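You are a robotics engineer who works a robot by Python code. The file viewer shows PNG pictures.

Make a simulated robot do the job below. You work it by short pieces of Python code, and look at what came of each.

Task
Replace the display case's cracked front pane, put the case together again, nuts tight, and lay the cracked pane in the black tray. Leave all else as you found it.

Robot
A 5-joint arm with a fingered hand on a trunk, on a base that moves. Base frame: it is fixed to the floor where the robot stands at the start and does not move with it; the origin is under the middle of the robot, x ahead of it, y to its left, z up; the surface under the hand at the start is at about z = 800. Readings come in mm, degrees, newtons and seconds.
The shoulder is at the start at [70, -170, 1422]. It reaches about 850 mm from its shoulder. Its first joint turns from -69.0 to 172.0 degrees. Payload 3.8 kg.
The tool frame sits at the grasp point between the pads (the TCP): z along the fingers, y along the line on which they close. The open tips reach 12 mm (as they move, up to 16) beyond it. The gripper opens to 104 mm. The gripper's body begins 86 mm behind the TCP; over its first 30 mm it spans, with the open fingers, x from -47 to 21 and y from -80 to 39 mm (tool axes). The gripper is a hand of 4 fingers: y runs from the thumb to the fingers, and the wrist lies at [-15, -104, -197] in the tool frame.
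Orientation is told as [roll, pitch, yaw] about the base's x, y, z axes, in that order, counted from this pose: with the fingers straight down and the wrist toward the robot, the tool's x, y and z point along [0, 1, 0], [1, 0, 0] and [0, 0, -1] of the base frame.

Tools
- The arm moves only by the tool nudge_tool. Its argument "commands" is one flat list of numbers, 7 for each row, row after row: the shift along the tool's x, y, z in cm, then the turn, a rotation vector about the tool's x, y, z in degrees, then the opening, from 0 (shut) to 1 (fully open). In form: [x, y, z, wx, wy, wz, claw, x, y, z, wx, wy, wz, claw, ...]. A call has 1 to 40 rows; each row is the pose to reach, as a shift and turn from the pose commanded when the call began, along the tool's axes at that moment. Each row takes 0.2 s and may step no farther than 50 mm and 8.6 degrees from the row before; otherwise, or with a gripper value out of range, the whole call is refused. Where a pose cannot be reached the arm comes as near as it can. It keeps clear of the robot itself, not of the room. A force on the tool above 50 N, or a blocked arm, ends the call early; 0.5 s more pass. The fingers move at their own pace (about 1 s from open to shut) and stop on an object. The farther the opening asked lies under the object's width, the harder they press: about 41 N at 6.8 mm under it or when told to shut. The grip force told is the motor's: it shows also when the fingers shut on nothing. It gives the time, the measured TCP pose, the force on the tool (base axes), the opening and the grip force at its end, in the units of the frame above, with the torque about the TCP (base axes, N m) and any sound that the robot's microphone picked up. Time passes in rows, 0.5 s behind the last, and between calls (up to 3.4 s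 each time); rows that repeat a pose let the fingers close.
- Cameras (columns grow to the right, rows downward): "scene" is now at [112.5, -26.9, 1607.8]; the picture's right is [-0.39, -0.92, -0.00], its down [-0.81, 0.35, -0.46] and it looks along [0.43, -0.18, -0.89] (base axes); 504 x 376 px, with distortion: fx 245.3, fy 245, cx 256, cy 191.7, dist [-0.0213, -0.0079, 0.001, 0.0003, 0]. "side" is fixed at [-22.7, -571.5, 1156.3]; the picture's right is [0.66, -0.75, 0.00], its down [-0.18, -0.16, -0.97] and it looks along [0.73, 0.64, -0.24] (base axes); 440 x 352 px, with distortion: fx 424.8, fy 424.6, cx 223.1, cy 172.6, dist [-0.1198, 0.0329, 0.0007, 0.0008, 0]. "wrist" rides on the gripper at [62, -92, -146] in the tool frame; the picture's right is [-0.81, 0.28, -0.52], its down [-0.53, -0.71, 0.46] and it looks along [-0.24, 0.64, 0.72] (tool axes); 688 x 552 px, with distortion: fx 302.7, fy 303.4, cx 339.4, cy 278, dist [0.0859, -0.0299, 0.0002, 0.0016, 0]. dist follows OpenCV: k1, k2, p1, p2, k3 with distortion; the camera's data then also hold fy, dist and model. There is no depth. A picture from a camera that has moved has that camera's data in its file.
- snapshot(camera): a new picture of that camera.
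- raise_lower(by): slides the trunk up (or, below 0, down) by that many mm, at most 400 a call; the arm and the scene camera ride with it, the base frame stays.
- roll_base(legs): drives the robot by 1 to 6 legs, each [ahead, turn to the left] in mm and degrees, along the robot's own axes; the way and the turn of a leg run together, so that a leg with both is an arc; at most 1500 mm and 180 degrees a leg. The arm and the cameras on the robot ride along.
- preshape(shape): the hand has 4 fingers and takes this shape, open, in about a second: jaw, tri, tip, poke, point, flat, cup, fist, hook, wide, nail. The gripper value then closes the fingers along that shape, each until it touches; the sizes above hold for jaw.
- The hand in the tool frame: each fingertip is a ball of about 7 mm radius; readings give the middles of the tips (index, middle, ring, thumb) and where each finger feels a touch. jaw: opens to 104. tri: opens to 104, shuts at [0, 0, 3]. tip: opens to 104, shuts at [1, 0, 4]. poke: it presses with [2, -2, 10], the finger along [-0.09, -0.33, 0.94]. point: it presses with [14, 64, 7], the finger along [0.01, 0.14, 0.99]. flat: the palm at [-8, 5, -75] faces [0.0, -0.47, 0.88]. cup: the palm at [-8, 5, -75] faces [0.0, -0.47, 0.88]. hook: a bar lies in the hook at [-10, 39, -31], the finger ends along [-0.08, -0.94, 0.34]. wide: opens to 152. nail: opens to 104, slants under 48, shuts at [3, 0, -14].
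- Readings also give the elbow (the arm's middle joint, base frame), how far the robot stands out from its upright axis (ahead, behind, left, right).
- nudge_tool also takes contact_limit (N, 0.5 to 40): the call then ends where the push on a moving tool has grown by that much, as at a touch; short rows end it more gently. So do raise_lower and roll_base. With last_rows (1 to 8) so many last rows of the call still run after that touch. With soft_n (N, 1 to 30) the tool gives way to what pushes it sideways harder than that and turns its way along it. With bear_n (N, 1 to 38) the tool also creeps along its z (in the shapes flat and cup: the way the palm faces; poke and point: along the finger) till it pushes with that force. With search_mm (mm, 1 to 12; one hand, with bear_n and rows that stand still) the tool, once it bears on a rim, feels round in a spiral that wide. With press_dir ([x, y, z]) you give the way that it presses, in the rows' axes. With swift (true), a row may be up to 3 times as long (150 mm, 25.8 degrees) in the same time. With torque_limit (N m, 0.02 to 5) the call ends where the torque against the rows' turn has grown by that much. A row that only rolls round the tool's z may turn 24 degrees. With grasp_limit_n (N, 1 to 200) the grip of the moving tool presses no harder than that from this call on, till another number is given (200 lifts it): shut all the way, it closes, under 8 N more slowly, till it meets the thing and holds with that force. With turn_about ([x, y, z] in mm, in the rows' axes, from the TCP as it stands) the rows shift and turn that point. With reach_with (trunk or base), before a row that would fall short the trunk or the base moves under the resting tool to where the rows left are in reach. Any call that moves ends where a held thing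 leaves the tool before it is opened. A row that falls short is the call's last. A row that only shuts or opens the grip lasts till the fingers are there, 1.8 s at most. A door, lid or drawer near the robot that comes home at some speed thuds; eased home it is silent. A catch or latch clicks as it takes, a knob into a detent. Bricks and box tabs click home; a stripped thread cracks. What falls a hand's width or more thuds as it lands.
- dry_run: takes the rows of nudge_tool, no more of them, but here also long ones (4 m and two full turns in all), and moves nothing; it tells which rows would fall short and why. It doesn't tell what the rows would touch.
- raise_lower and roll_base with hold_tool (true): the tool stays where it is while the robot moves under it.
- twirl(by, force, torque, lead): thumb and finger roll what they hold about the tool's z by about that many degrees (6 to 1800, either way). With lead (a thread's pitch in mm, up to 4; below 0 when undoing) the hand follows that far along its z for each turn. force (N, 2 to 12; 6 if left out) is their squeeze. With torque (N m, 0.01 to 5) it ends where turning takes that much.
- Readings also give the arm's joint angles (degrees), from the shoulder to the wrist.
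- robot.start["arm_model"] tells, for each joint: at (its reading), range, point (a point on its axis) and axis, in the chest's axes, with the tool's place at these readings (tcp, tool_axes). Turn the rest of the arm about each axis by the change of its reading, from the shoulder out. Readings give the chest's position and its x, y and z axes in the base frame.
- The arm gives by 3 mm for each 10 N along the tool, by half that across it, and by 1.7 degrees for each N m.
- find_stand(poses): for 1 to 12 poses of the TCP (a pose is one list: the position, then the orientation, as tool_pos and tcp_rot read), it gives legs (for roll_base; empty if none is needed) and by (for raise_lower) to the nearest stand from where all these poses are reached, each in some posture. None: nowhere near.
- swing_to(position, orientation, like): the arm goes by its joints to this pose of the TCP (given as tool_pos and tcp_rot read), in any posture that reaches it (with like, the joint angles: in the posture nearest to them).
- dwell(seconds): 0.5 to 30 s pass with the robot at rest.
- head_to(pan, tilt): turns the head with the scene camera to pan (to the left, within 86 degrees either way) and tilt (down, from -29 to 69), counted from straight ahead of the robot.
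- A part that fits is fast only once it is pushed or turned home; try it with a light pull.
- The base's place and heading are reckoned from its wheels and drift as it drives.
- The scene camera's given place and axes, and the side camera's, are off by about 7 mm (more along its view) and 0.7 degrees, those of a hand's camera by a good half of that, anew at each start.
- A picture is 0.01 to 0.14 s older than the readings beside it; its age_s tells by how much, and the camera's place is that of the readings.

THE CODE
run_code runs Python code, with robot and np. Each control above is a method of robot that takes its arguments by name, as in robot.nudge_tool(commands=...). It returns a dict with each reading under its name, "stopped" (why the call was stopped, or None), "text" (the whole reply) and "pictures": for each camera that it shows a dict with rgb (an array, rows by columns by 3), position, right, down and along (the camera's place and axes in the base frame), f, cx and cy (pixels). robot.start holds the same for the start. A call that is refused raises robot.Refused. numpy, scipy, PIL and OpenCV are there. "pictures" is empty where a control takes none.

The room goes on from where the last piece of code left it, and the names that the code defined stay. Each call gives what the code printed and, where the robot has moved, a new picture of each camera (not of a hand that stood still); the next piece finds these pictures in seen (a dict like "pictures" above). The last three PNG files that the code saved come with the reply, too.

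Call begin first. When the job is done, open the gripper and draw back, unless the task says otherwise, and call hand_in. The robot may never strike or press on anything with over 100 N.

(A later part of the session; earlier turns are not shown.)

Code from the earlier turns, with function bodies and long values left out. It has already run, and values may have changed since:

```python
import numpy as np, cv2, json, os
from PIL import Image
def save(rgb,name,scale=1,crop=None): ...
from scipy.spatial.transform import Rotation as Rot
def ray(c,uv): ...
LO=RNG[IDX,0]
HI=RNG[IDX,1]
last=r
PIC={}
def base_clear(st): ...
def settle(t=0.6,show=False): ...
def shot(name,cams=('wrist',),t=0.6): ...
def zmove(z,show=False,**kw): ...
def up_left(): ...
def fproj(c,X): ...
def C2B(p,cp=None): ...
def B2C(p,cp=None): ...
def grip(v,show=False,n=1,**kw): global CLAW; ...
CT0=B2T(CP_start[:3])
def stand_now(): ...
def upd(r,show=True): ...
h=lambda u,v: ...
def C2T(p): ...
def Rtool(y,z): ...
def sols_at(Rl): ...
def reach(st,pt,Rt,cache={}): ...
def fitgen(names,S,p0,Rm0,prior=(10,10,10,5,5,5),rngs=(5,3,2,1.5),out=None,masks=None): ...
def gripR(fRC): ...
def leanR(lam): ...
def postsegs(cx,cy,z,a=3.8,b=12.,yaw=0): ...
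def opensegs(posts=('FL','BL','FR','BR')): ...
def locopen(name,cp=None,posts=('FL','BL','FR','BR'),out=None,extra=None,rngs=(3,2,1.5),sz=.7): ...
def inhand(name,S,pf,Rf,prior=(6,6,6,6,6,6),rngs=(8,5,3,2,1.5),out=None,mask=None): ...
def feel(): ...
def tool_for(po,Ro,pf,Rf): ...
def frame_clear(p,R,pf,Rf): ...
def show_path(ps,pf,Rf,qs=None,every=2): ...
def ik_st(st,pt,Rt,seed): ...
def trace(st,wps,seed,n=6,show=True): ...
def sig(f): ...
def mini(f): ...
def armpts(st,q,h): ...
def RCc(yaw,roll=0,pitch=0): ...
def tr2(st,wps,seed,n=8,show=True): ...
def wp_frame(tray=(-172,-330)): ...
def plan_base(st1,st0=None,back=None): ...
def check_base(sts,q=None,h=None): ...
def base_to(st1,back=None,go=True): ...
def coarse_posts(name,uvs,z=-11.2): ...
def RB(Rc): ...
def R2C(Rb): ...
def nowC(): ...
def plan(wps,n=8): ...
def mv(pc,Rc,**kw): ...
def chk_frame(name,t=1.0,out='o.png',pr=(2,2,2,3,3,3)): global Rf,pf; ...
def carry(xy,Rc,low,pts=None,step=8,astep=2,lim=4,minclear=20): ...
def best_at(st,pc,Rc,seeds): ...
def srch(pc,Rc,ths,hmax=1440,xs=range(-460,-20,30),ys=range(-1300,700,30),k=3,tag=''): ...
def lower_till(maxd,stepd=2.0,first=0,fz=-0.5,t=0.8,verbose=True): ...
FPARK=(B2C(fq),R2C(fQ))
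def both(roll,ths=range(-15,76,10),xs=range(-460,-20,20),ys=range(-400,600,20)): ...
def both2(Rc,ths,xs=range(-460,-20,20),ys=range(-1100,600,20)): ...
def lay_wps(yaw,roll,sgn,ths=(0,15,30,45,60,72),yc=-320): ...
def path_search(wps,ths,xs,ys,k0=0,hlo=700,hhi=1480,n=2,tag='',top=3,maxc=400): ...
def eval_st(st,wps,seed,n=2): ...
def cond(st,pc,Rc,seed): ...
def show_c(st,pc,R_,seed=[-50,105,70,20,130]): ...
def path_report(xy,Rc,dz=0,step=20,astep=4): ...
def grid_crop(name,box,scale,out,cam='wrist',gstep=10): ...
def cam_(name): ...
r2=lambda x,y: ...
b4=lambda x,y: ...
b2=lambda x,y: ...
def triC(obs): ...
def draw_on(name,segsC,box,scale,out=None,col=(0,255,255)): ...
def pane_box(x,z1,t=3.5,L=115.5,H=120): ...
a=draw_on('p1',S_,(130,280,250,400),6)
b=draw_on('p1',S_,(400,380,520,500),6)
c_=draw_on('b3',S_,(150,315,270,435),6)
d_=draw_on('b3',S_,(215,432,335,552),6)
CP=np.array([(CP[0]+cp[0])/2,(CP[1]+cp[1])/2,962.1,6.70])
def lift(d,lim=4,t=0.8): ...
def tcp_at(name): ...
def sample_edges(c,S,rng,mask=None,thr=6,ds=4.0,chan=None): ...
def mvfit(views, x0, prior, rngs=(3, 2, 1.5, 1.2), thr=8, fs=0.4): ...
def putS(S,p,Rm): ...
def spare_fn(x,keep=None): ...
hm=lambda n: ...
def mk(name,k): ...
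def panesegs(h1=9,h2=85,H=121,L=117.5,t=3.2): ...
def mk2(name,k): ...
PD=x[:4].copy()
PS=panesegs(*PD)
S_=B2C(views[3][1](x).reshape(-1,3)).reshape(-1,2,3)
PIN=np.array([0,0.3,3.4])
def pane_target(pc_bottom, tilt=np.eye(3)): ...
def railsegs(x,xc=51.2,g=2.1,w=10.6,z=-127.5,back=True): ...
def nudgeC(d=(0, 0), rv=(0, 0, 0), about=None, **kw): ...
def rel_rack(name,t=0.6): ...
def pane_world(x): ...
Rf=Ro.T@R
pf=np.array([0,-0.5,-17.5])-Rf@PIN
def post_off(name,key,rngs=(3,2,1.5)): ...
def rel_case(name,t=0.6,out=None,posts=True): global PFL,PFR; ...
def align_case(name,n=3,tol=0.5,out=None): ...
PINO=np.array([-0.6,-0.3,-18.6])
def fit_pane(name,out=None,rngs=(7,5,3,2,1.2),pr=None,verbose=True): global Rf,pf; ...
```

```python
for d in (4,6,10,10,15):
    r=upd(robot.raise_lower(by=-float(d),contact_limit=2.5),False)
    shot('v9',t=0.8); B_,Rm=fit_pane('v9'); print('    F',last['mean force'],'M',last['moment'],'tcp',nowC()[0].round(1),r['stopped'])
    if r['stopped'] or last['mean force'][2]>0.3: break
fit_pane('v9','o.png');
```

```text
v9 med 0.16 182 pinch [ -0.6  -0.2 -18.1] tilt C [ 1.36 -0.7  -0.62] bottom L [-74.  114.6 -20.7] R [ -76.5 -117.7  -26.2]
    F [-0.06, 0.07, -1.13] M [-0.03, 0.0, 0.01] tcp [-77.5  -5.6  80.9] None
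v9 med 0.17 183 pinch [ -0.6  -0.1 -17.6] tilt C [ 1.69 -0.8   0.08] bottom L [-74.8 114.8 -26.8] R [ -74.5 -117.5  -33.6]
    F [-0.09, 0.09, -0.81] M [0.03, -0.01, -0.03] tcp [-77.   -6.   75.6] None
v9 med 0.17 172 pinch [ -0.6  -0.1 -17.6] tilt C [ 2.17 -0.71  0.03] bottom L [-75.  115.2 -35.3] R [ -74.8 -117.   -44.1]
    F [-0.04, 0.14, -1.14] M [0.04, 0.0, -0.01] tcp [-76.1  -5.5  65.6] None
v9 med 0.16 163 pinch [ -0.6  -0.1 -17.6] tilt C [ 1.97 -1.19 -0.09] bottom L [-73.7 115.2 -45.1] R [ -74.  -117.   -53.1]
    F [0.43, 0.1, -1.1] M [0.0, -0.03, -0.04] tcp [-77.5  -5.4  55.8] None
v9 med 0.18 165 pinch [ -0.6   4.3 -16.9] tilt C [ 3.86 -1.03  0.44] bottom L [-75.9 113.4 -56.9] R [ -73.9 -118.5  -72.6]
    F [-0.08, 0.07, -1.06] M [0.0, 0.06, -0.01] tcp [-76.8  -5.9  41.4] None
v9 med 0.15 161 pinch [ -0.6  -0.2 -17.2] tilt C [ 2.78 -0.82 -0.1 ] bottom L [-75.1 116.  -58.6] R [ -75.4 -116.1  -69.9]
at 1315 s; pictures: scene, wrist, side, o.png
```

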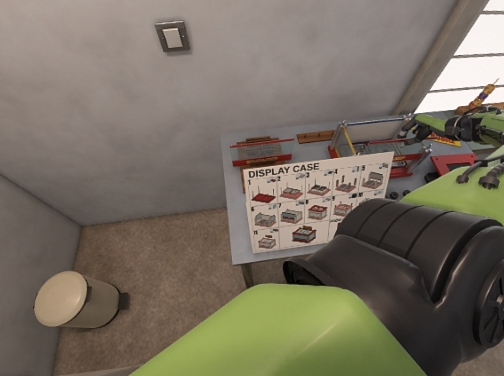

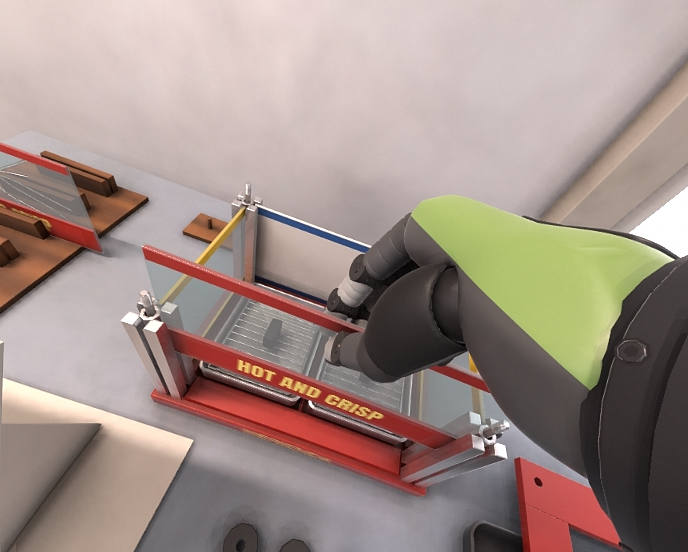

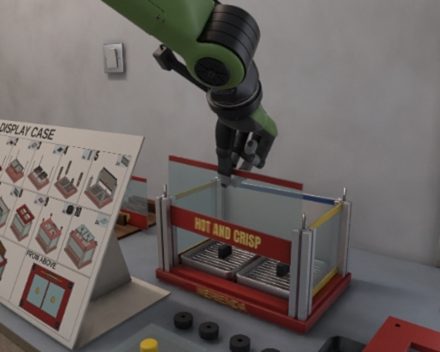

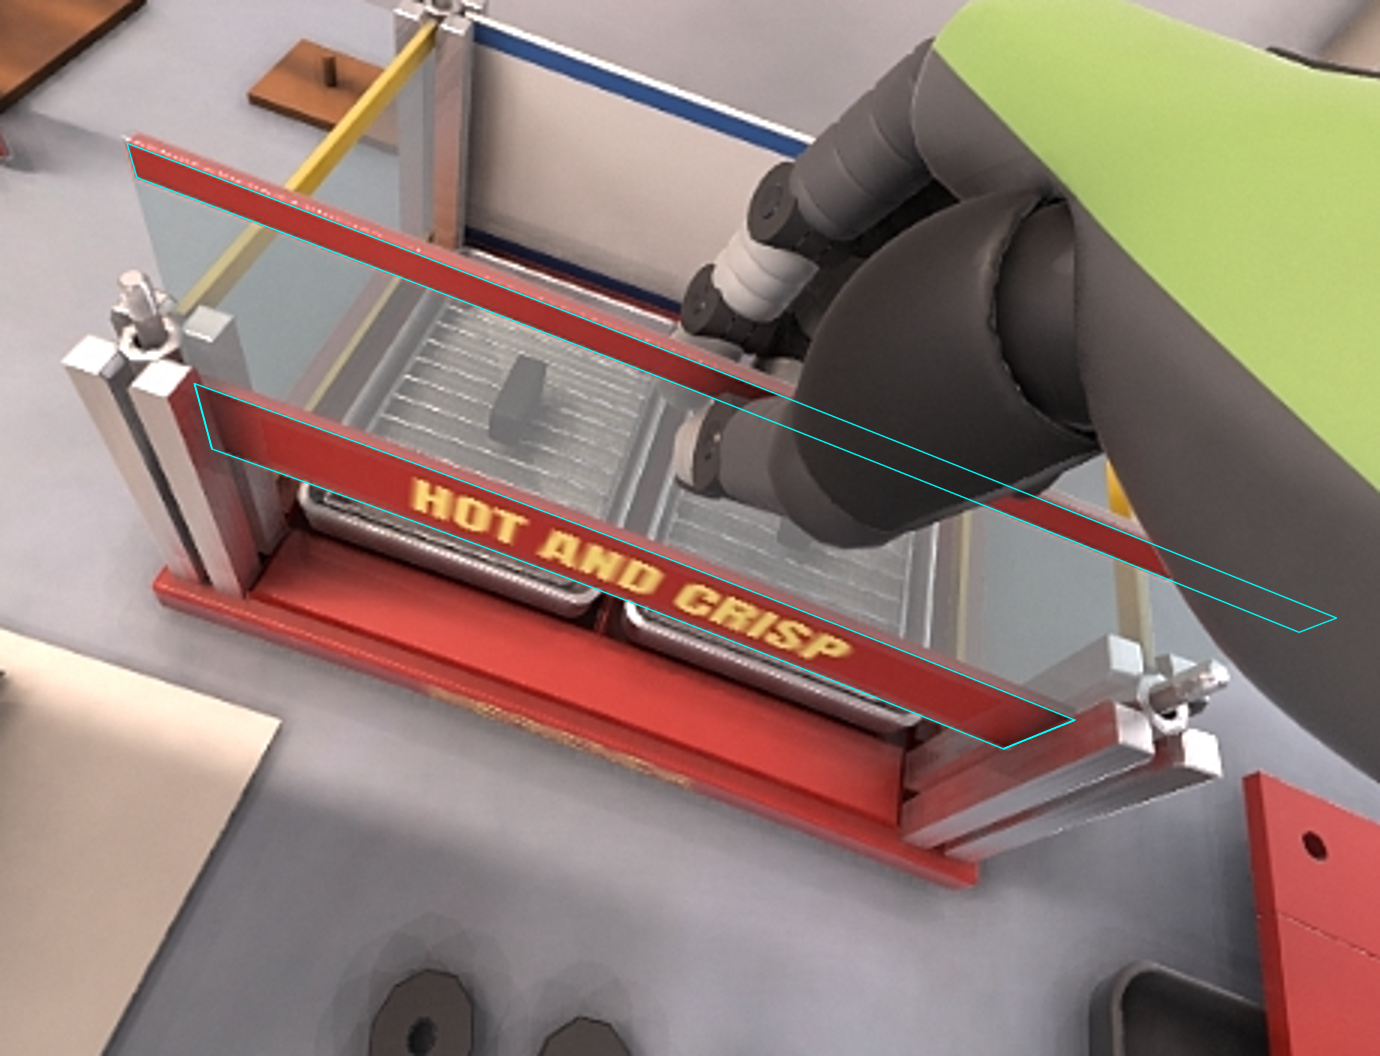

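```python
B_,Rm=fit_pane('v9',verbose=False)
nudgeC((0,0),(-2.4,0.7,0),about=C2B(B_[:2].mean(0)))
shot('v10',t=0.8); B_,Rm=fit_pane('v10'); print('    F',last['mean force'],'M',last['moment'],'tcp',nowC()[0].round(1))
for d in (10,15,15,15):
    r=upd(robot.raise_lower(by=-float(d),contact_limit=2.5),False)
    shot('v10',t=0.8); B_,Rm=fit_pane('v10'); print('    F',last['mean force'],'M',last['moment'],'tcp',nowC()[0].round(1),r['stopped'])
    if r['stopped'] or last['mean force'][2]>0.3: break
fit_pane('v10','o.png');
```

```text
v10 med 0.18 178 pinch [ -0.6   2.7 -16.6] tilt C [ 0.75 -0.19  0.11] bottom L [-74.5 114.9 -64.9] R [ -74.  -117.5  -68. ]
    F [-0.03, -0.18, -0.99] M [-0.02, 0.02, -0.04] tcp [-75.   -1.5  40.1]
v10 med 0.16 182 pinch [ -0.6   3.1 -16.7] tilt C [ 0.6  -0.05  0.19] bottom L [-74.6 114.2 -74.6] R [ -73.9 -118.2  -77. ]
    F [-0.03, -0.3, -1.15] M [0.01, 0.0, 0.0] tcp [-74.7  -2.   31.2] None
v10 med 0.19 171 pinch [ -0.6  -0.7 -17. ] tilt C [ 0.    0.2  -0.44] bottom L [-73.8 116.3 -91.8] R [ -75.6 -116.   -91.8]
    F [-0.12, -0.04, -0.91] M [0.01, 0.01, -0.03] tcp [-75.   -1.8  14.6] None
v10 med 0.22 182 pinch [ -0.6   2.3 -16.8] tilt C [0.49 0.01 0.33] bottom L [ -74.4  113.1 -106. ] R [ -73.1 -119.2 -108. ]
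    F [-0.35, 0.23, -0.7] M [-0.01, 0.02, -0.04] tcp [-75.7  -3.2  -0.2] None
v10 med 0.14 173 pinch [ -0.6  -0.1 -17.1] tilt C [-0.68  0.07 -0.16] bottom L [ -74.2  114.1 -122.9] R [ -74.9 -118.2 -120.1]
    F [-0.2, 0.04, -0.7] M [0.0, 0.03, -0.03] tcp [-75.1  -1.9 -14.8] None
v10 med 0.26 183 pinch [ -0.6   2.6 -16.8] tilt C [ 0.12 -0.05  0.22] bottom L [ -74.8  112.9 -121.6] R [ -73.9 -119.5 -122.1]
at 1328 s; pictures: scene, wrist, side, o.png
```

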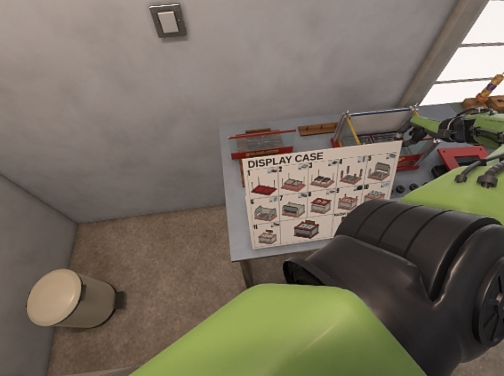

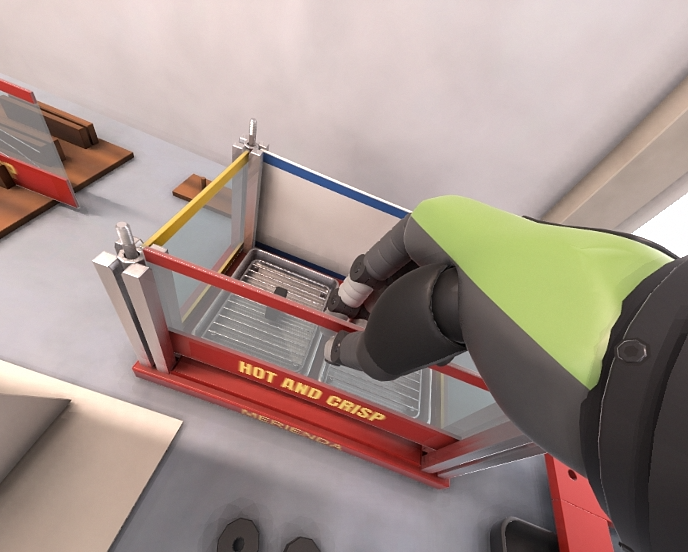

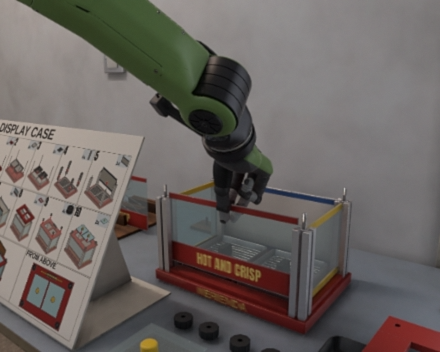

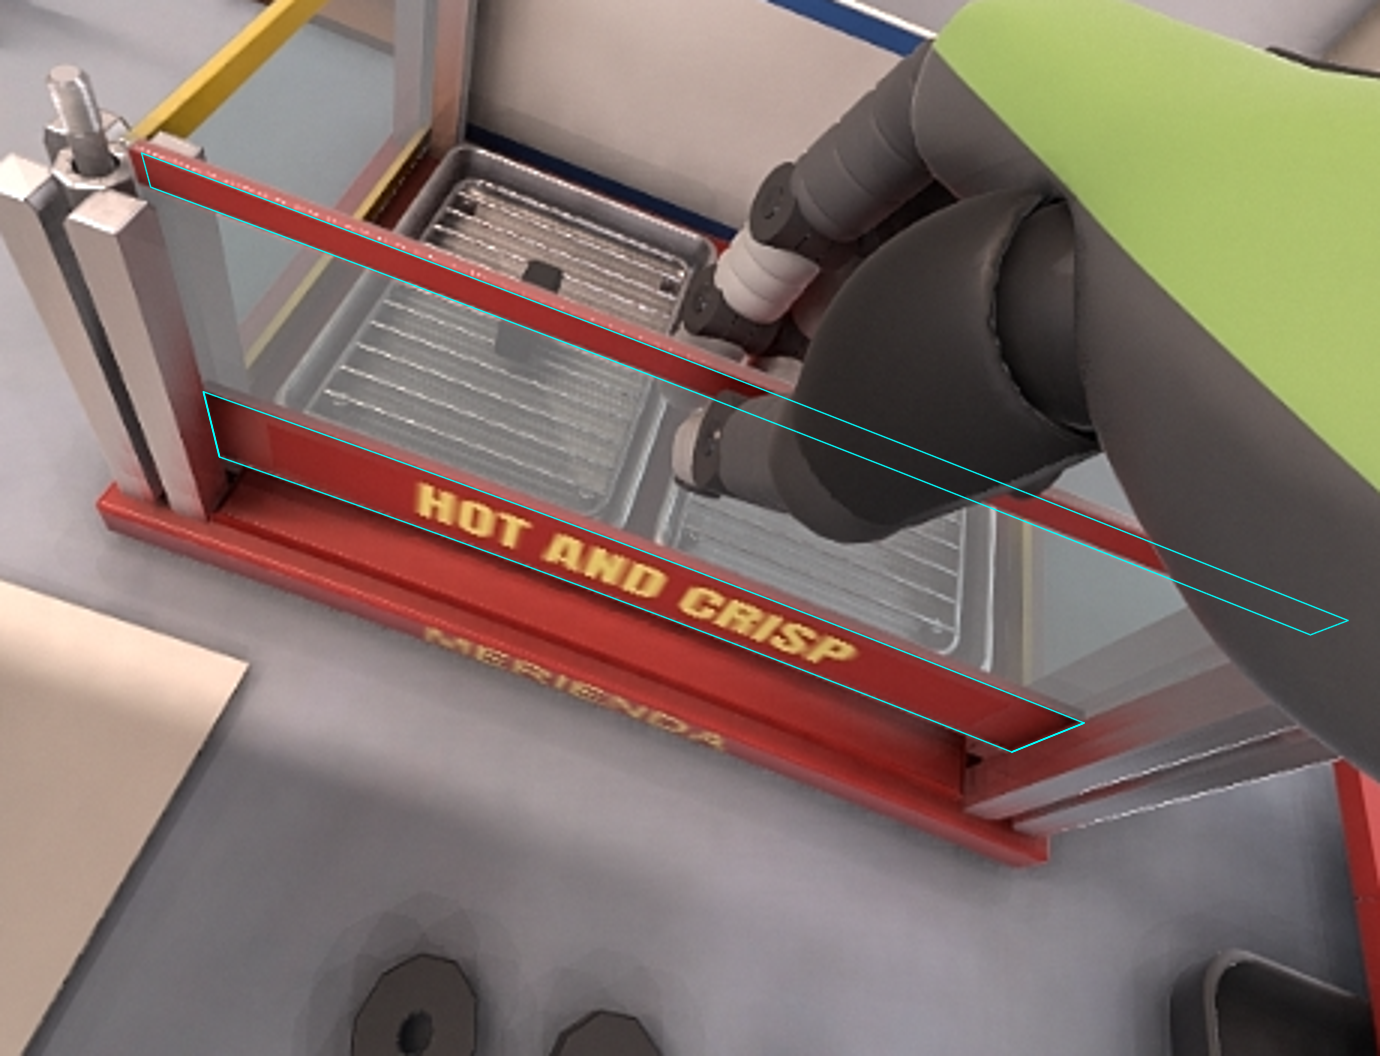

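```python
F=lower_till(18,1.5,first=8,fz=0.8)
shot('v11'); fit_pane('v11')
upd(robot.raise_lower(by=0.8),False); settle(0.4)
grip(0.3); settle(0.8); feel()
zmove(C2B([0,0,45])[2],contact_limit=2); settle()
shot('v12',('wrist','side')); cp=locopen('v12',CP,rngs=(3,2,1.5))
S_=pane_box(-74.8,-14)
a=draw_on('p1',S_,(130,280,250,400),6); b=draw_on('p1',S_,(400,380,520,500),6)
c_=draw_on('v12',S_,(130,280,250,400),6); d_=draw_on('v12',S_,(400,380,520,500),6)
Image.fromarray(np.vstack([np.hstack([a,b]),np.hstack([c_,d_])])).save('a.png'); save(PIC['v12']['side']['rgb'],'d.png',4,crop=(130,150,380,350))
```

```text
z -22.9 F [-0.57, -0.14, -0.97] M [0.02, 0.01, -0.01]
  z -25.0 F [-0.26, -0.36, -0.89] M [-0.01, -0.04, 0.0]
  z -25.7 F [-0.19, -0.12, -1.19] M [-0.03, 0.0, -0.02]
  z -27.8 F [-0.15, 0.11, -0.7] M [0.03, 0.0, 0.0]
  z -27.9 F [-0.13, -0.21, 0.52] M [0.02, -0.01, 0.03]
  z -28.4 F [-0.46, 0.23, 3.82] M [0.0, -0.01, 0.02]
v11 med 0.18 179 pinch [ -0.6  -0.9 -18.2] tilt C [ 0.16  0.02 -0.52] bottom L [ -72.9  115.7 -133.9] R [ -75.  -116.7 -134.5]
Traceback (most recent call last):
  File "code156", line 3, in <module>
    upd(robot.raise_lower(by=0.8),False); settle(0.4)
                                          ~~~~~~^^^^^
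  File "code22", line 3, in settle
    def settle(t=0.6,show=False): return upd(robot.dwell(seconds=t),show)
                                             ~~~~~~~~~~~^^^^^^^^^^^
Refused: 0.4 is not a number from 0.5 to 30
at 1339 s; pictures: scene, wrist, side
```

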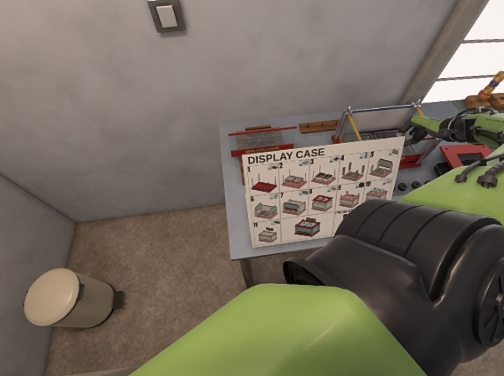

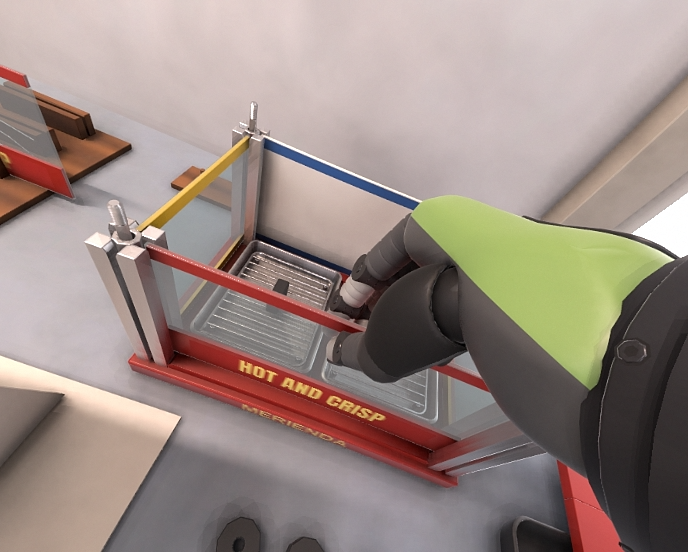

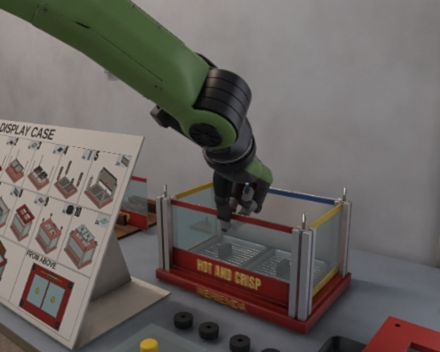

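```python
settle(0.5)
grip(0.3); settle(0.8); feel()
zmove(C2B([0,0,45])[2],contact_limit=2); settle()
shot('v12',('wrist','side')); cp=locopen('v12',CP,rngs=(3,2,1.5))
S_=pane_box(-74.8,-14)
a=draw_on('p1',S_,(130,280,250,400),6); b=draw_on('p1',S_,(400,380,520,500),6)
c_=draw_on('v12',S_,(130,280,250,400),6); d_=draw_on('v12',S_,(400,380,520,500),6)
Image.fromarray(np.vstack([np.hstack([a,b]),np.hstack([c_,d_])])).save('a.png'); save(PIC['v12']['side']['rgb'],'d.png',4,crop=(130,150,380,350))
```

```text
F [0.11, -0.18, 0.13] M [0.01, 0.0, 0.01] w 32.0 g 0.0 touch None
v12 open case pose [ 501.01 -169.06  962.31    6.4 ] med 0.32 105
at 1348 s; pictures: scene, wrist, side, a.png, d.png
```

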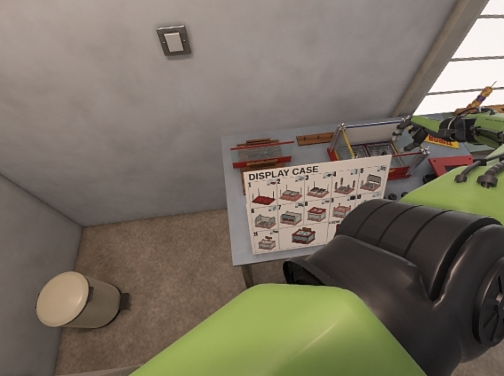

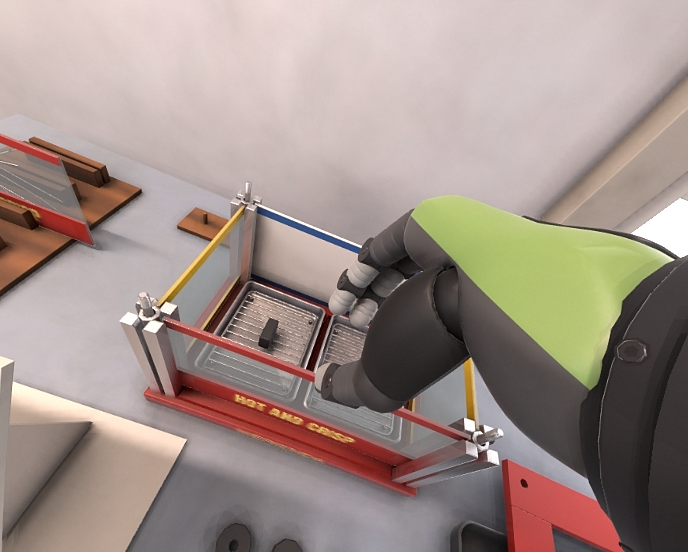

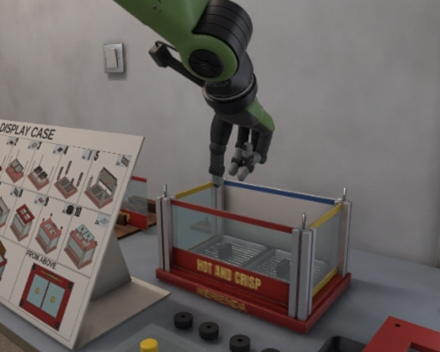

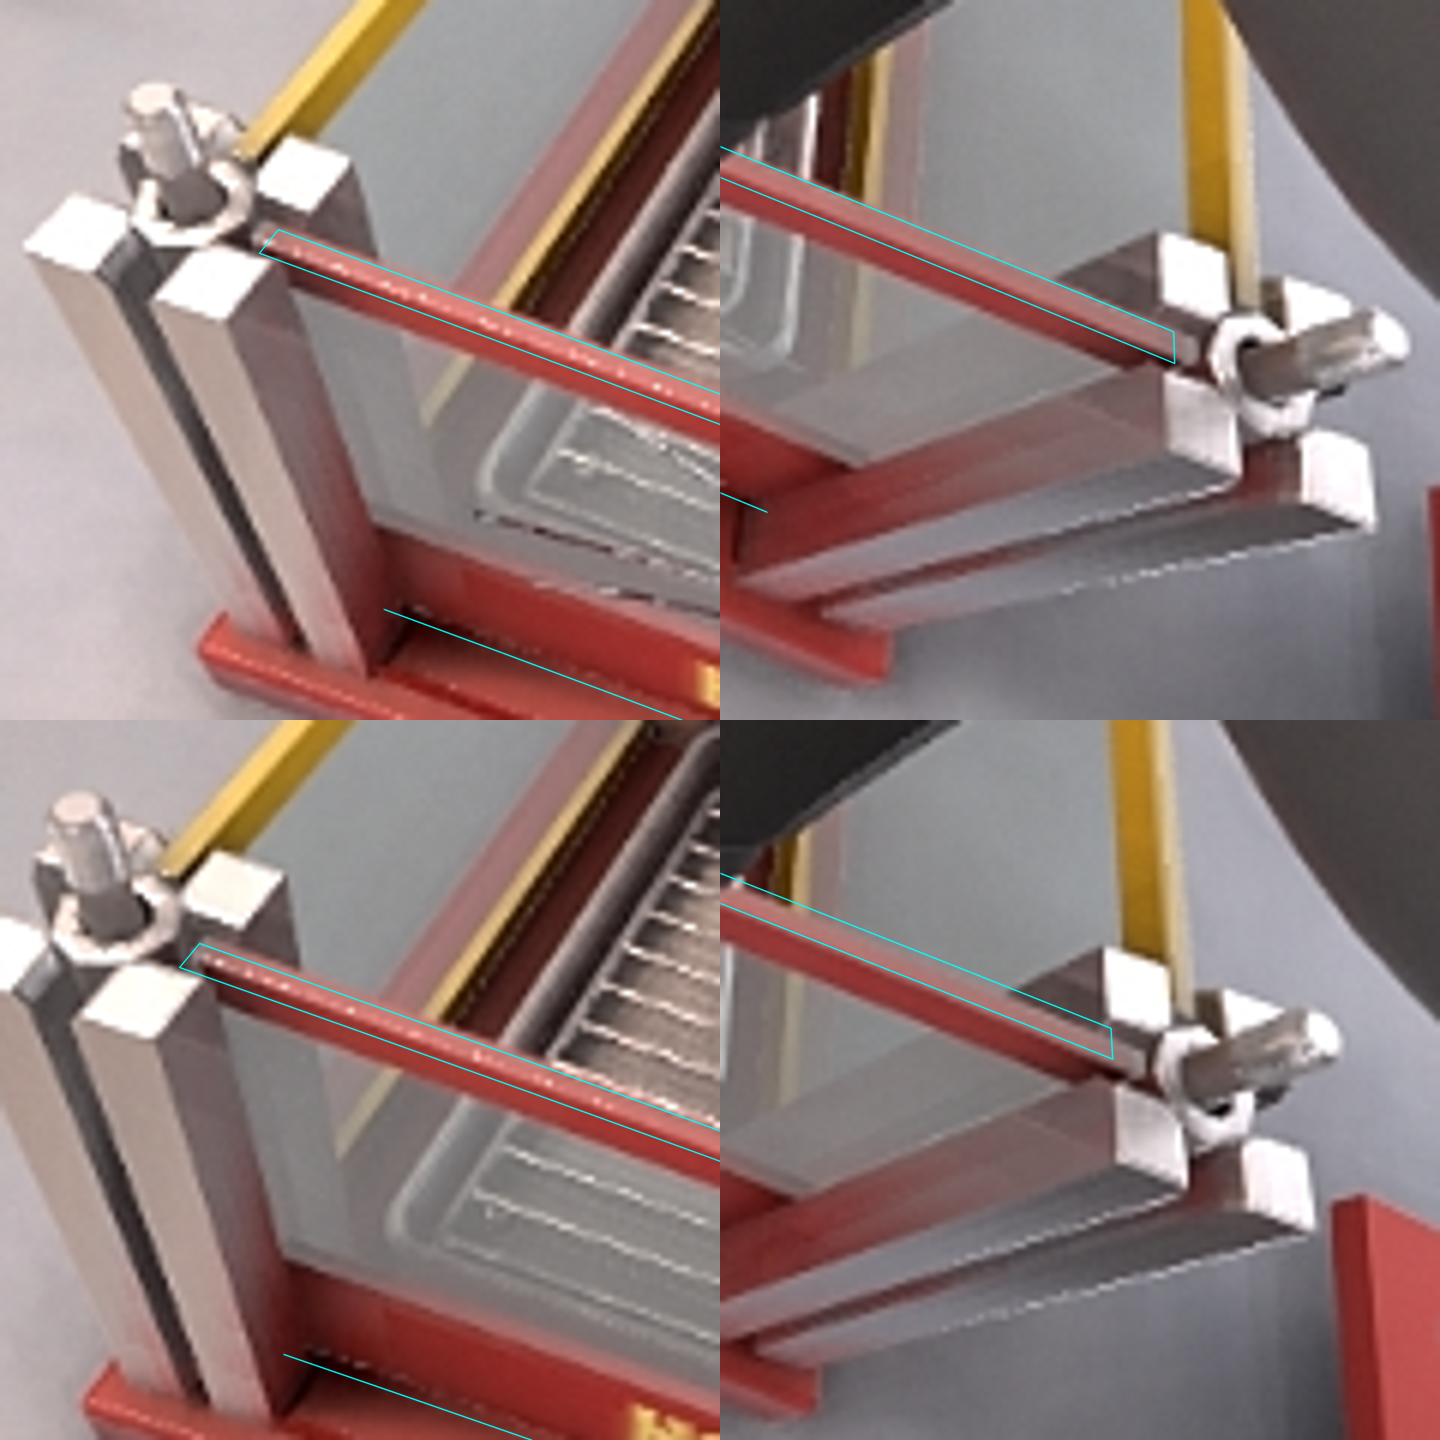

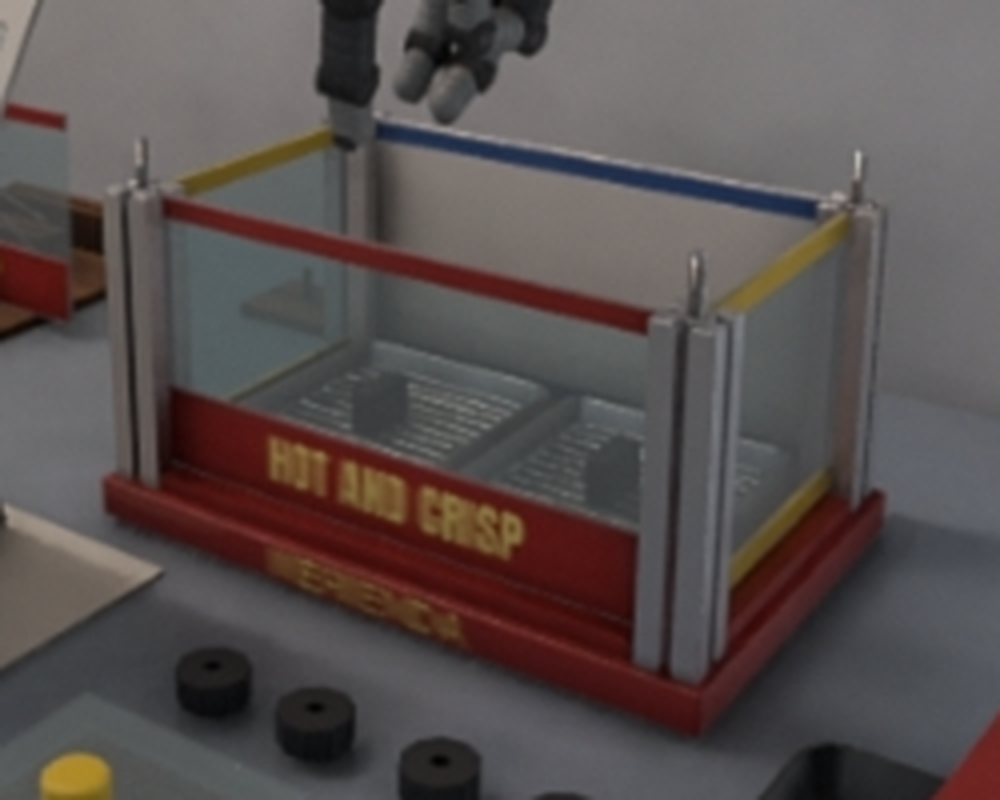

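```python
upd(robot.raise_lower(by=float(up_left()-5)),False); settle(0.5)
mv((-30,20),RCc(20,10)); mv((0,120),RCc(55))
pc0=FPARK[0]+[0,0,-3]; yF=np.degrees(np.arctan2(FPARK[1][1,0],FPARK[1][0,0]))+90; print(pc0,yF)
res_=[]
for th in (75,80,85,90,95,100):
  for x in (-130,-150,-170,-190,-210):
    for y in range(-1120,-819,25):
        st=np.array([x,y,th],float); bc=base_clear(st)
        if bc<35: continue
        c_=cond(st,pc0,RCc(yF),[-50,128,60,78,55])
        if c_ is None: continue
        q,h,g,dq=c_; res_.append((np.minimum(q-LO,HI-q).min(),x,y,th,bc,h,np.linalg.norm(g),*q))
res_=np.array(sorted(res_,reverse=True)); m_=res_[res_[:,6]<2.2]; print(m_[:14].round(1))
for st in ([-146,-423,59.],[-150,-350,50.],[-150,-250,45],[-160,-520,70.],[-130,-350,55.]): print(st,show_c(st,(0,0,10),RCc(90),[-48,120,80,35,90]))
```

```text
at [-30.   19.5 214.1] q [-52.  94.  37.  56. 106.] h 1485 F [-1.3, 0.3, 0.1]
at [  2.  119.9 224.6] q [-52. 104.  48.  58.  81.] h 1481 F [0.1, -0.1, 0.8]
[-176.9  -321.96 -130.96] 176.61988277766557
[[   13.   -130.   -920.     80.     51.3  1112.6     2.2   -53.    131.9    83.3    60.1    48.1]
 [   11.8  -150.   -920.     80.     71.3  1110.      2.2   -54.2   131.2    78.7    63.9    47. ]
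 [   11.4  -130.   -870.     75.     49.7  1134.9     1.9   -54.6   133.6    89.4    55.1    44.1]
 [   11.3  -130.   -995.     90.     60.   1107.2     2.1   -54.7   125.8    70.8    67.     51.2]
 [   10.   -150.   -870.     75.     69.7  1134.5     1.9   -56.    132.9    84.9    58.7    42.9]
 [    9.9  -130.   -945.     85.     54.8  1135.6     1.8   -56.1   127.4    78.9    60.4    47.4]
 [    9.2  -130.  -1020.     95.     67.   1120.1     2.    -56.8   121.4    65.3    68.9    50.9]
 [    9.   -150.   -945.     85.     74.8  1130.5     1.8   -57.    126.7    74.3    64.4    46.5]
 [    9.   -170.   -870.     75.     89.7  1130.8     1.9   -57.    132.3    80.2    62.6    42. ]
 [    8.4  -130.   -895.     80.     51.3  1157.2     1.6   -57.6   129.1    85.4    55.     43.7]
 [    8.3  -170.   -945.     85.     94.8  1121.7     1.9   -57.7   126.2    69.5    68.7    45.7]
 [    8.1  -190.   -870.     75.    109.7  1123.6     2.    -57.9   131.8    75.4    66.9    41.2]
 [    7.8  -190.   -945.     85.    114.8  1108.8     2.2   -58.2   125.9    64.3    73.6    45.2]
 [    7.7  -130.   -970.     90.     60.   1150.9     1.6   -58.3   123.     74.1    61.6    47.1]]
[-146, -423, 59.0] h1277 g1.4 mg19 ac144 bc72
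[-150, -350, 50.0] h1247 g1.7 mg21 ac144 bc89
[-150, -250, 45] h1290 g1.4 mg17 ac144 bc98
[-160, -520, 70.0] h1278 g1.4 mg17 ac144 bc44
[-130, -350, 55.0] h1320 g1.1 mg16 ac144 bc61
at 1355 s; pictures: scene, wrist, side
```

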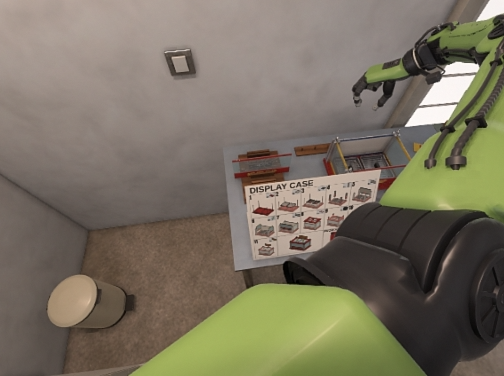

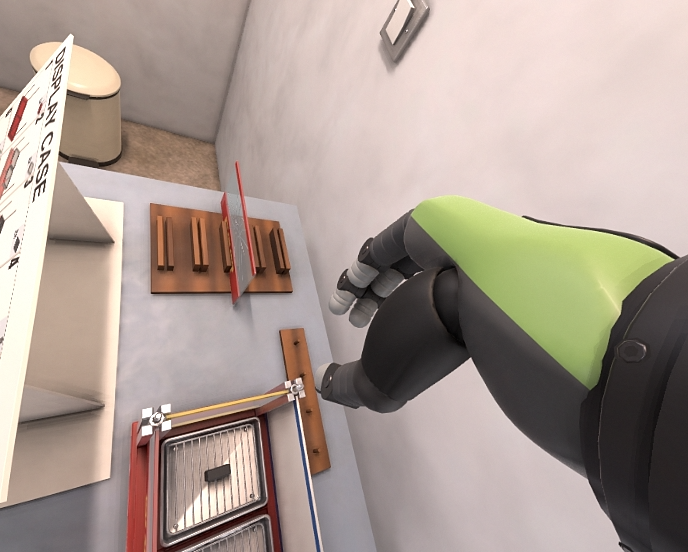

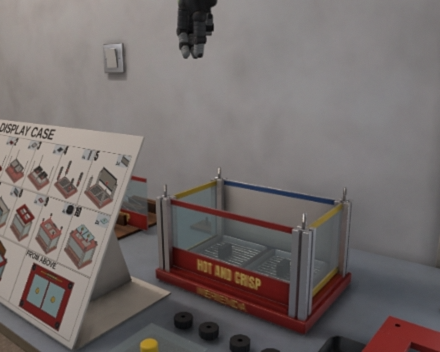

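```python
s0_=stand_now(); s1_=s0_-np.r_[50*np.cos(np.radians(s0_[2])),50*np.sin(np.radians(s0_[2])),0]
base_to(s1_,back=True)
s0_=stand_now(); base_to([s0_[0]-3,-380,90],back=True)
upd(robot.head_to(pan=-86,tilt=55),False); shot('k1',('scene','wrist'))
upd(robot.head_to(pan=86,tilt=55),False); shot('k2',('scene',))
save(np.hstack([PIC['k1']['scene']['rgb'],PIC['k2']['scene']['rgb']]),'a.png',1.6)
```

```text
legs [[0.0, 0.0], [-50.0, 0.0], [0.0, 0.0]]
base clear 42 arm-sheet [398. 285. 190. 243. 138.] max C x 2 low z 225
t 1356.7 pos [447.6, -74.7, 1186.8] rot [0.1, 0.1, 62.0] F [0.2, 0.0, -0.4] w 32.0 g 0.1 q [-52.3, 103.5, 48.5, 58.4, 81.1] h 1482.6 base [-236.2, 235.2, 34.3]  
stand [-200.94  262.93   27.31]
legs [[0.0, 62.4], [-642.9, 0.0], [0.0, 0.3]]
base clear 45 arm-sheet [381. 285. 191. 243. 138.] max C x 82 low z 226
t 1364.4 pos [426.0, 64.5, 1187.9] rot [0.1, -0.1, 124.1] F [-0.1, 0.2, 0.2] w 32.0 g 0.0 q [-52.3, 103.5, 48.5, 58.5, 81.1] h 1482.7 base [-172.3, -392.0, 96.1]  
stand [-210.07 -371.94   89.38]
at 1371 s; pictures: scene, wrist, side, a.png
```

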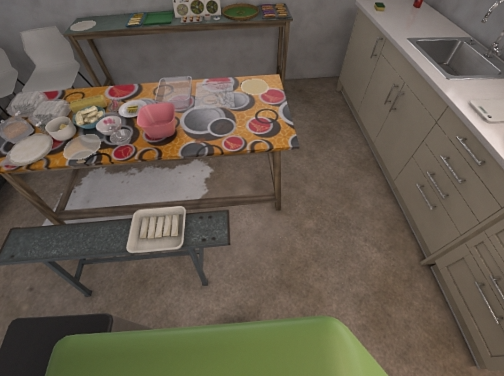

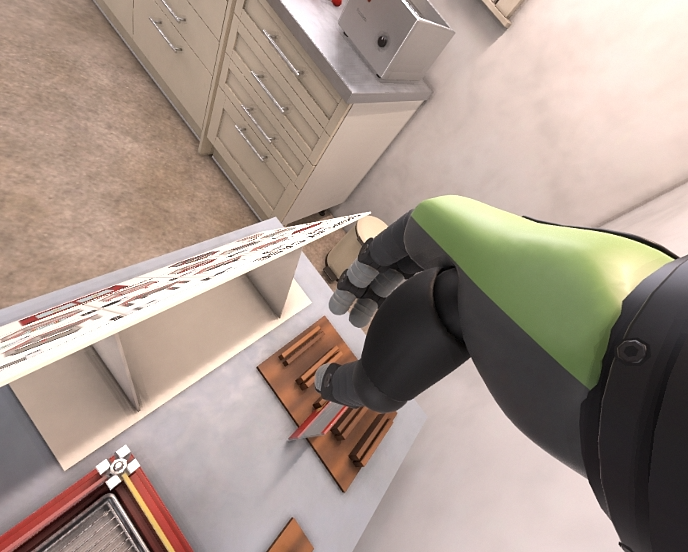

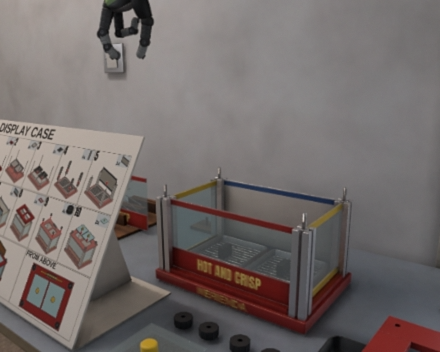

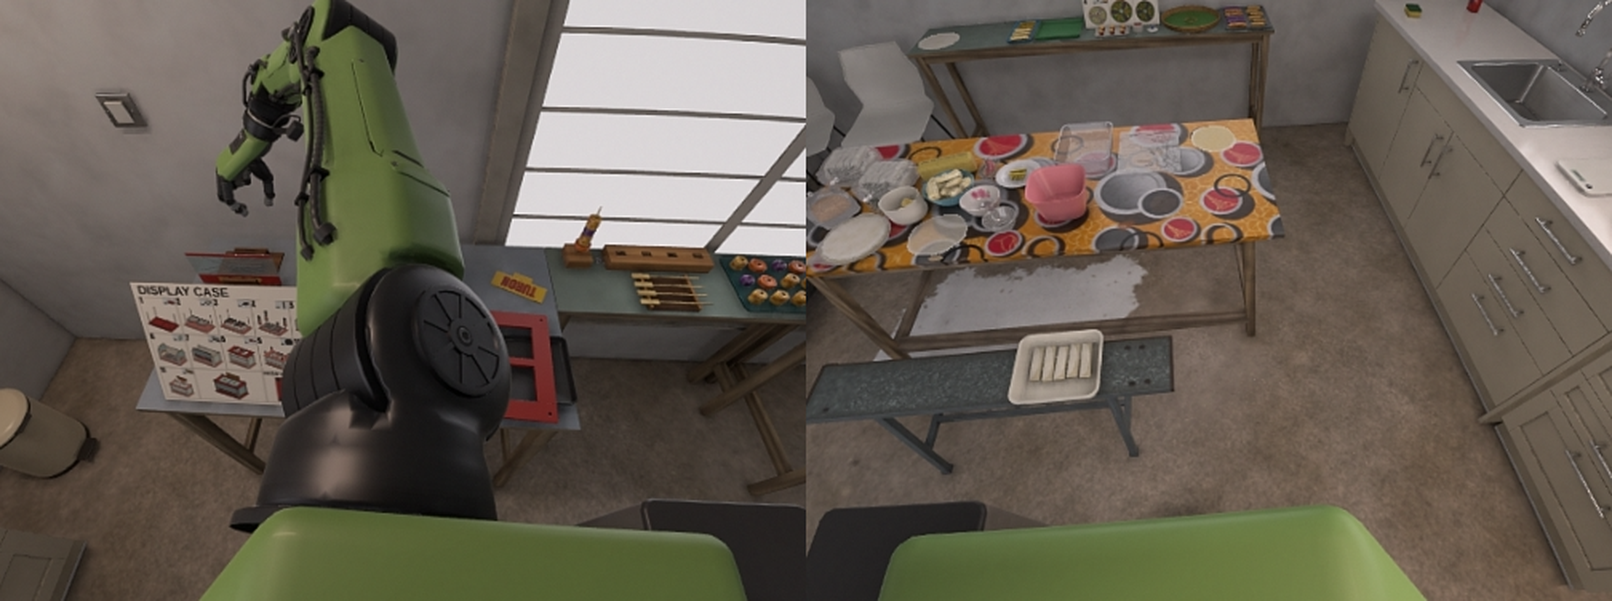

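```python
def floorT(name,uv,z=0):
    c=PIC[name]['scene']; o_,d=ray(c,uv); o_=np.ravel(o_); d=np.ravel(d); X=o_+d*(z-o_[2])/d[2]; return (B2C(X)+CT0).round()
for uv in ((470,305),(438,255),(503,297),(309,303),(163,295)): print('k1',uv,floorT('k1',uv))
for uv in ((205,284),(88,294)): print('k2',uv,floorT('k2',uv))
print('bench top',floorT('k2',(229,243),450),floorT('k2',(2,262),450))
upd(robot.head_to(pan=-35,tilt=60),False)
base_to([-200,-915,90],back=True,go=False)
```

```text
k1 (470, 305) [  231. -1676.     0.]
k1 (438, 255) [  564. -1579.     0.]
k1 (503, 297) [  288. -1928.     0.]
k1 (309, 303) [ 194. -634.    0.]
k1 (163, 295) [182. 306.   0.]
k2 (205, 284) [-739. -617.    0.]
k2 (88, 294) [ -732. -1382.     0.]
bench top [-820. -415.  450.] [ -804. -1613.   450.]
legs [[0.0, 1.7], [-543.2, 0.0], [0.0, -1.1]]
base clear 72 arm-sheet [387. 307. 192. 255. 143.] max C x 19 low z 225
at 1374 s; pictures: scene, wrist, side
```

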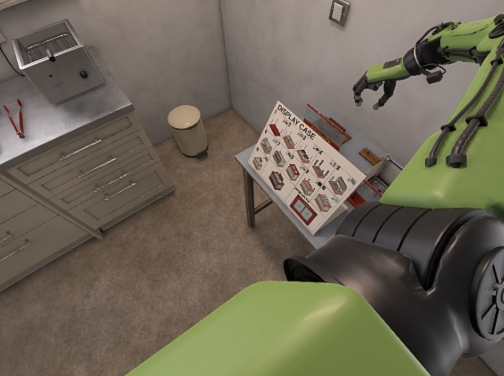

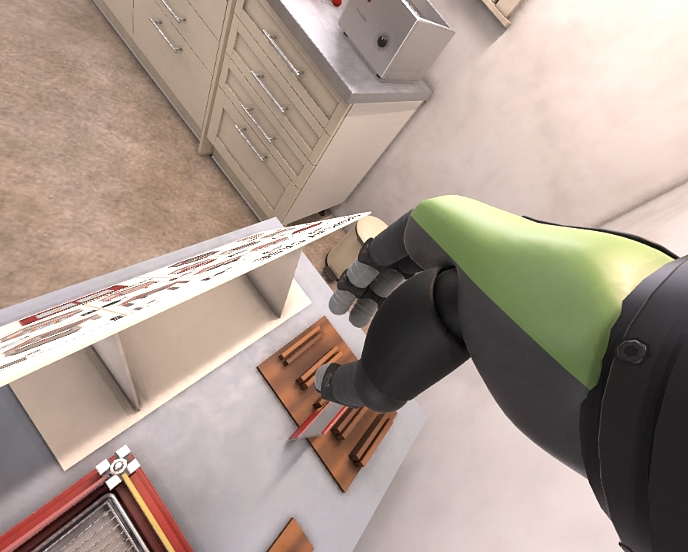

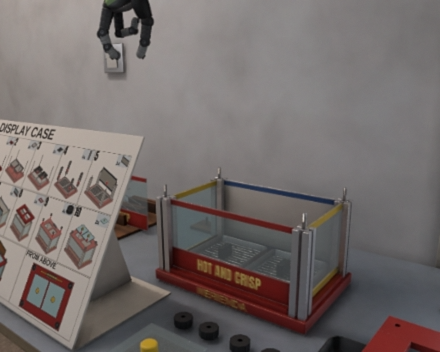

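```python
base_to([-168,-912,80],back=True)
print(nowC()[0])
for xy,yw in (((-60,-330),120),((-100,-300),130)):
    try: path_report(xy,RCc(yw))
    except Exception as e: print(e)
shot('k3',('wrist','scene')); save(PIC['k3']['wrist']['rgb'],'w.png',2)
c=cam_('k3'); print(fproj(c,C2B(np.array([[-74.8,124.6,-11],[74.8,124.6,-11],[-74.8,-124.6,-11],[74.8,-124.6,-11]]))).round())
```

```text
legs [[0.0, 5.1], [-541.7, 0.0], [0.0, -14.5]]
base clear 53 arm-sheet [385. 299. 181. 250. 128.] max C x 93 low z 225
t 1378.2 pos [592.6, -564.2, 1186.3] rot [0.2, 0.0, 113.7] F [0.3, 0.0, 0.5] w 32.0 g 0.1 q [-52.3, 103.5, 48.6, 58.4, 81.1] h 1482.6 base [-78.2, -908.3, 85.8]  
stand [-175.34 -893.95   79.08]
[  43.76 -404.56  225.13]
path z 226.0 201.0 226.0 204.0 sheet [746. 545. 423. 510. 432.] mg 14 q [-51. 111.  70.  45.  78.]
path z 226.0 209.0 233.0 233.0 sheet [741. 519. 399. 488. 402.] mg 14 q [-49. 117.  73.  48.  76.]
[[366. 183.]
 [411. 230.]
 [304. 229.]
 [363. 289.]]
at 1380 s; pictures: scene, wrist, side, w.png
```

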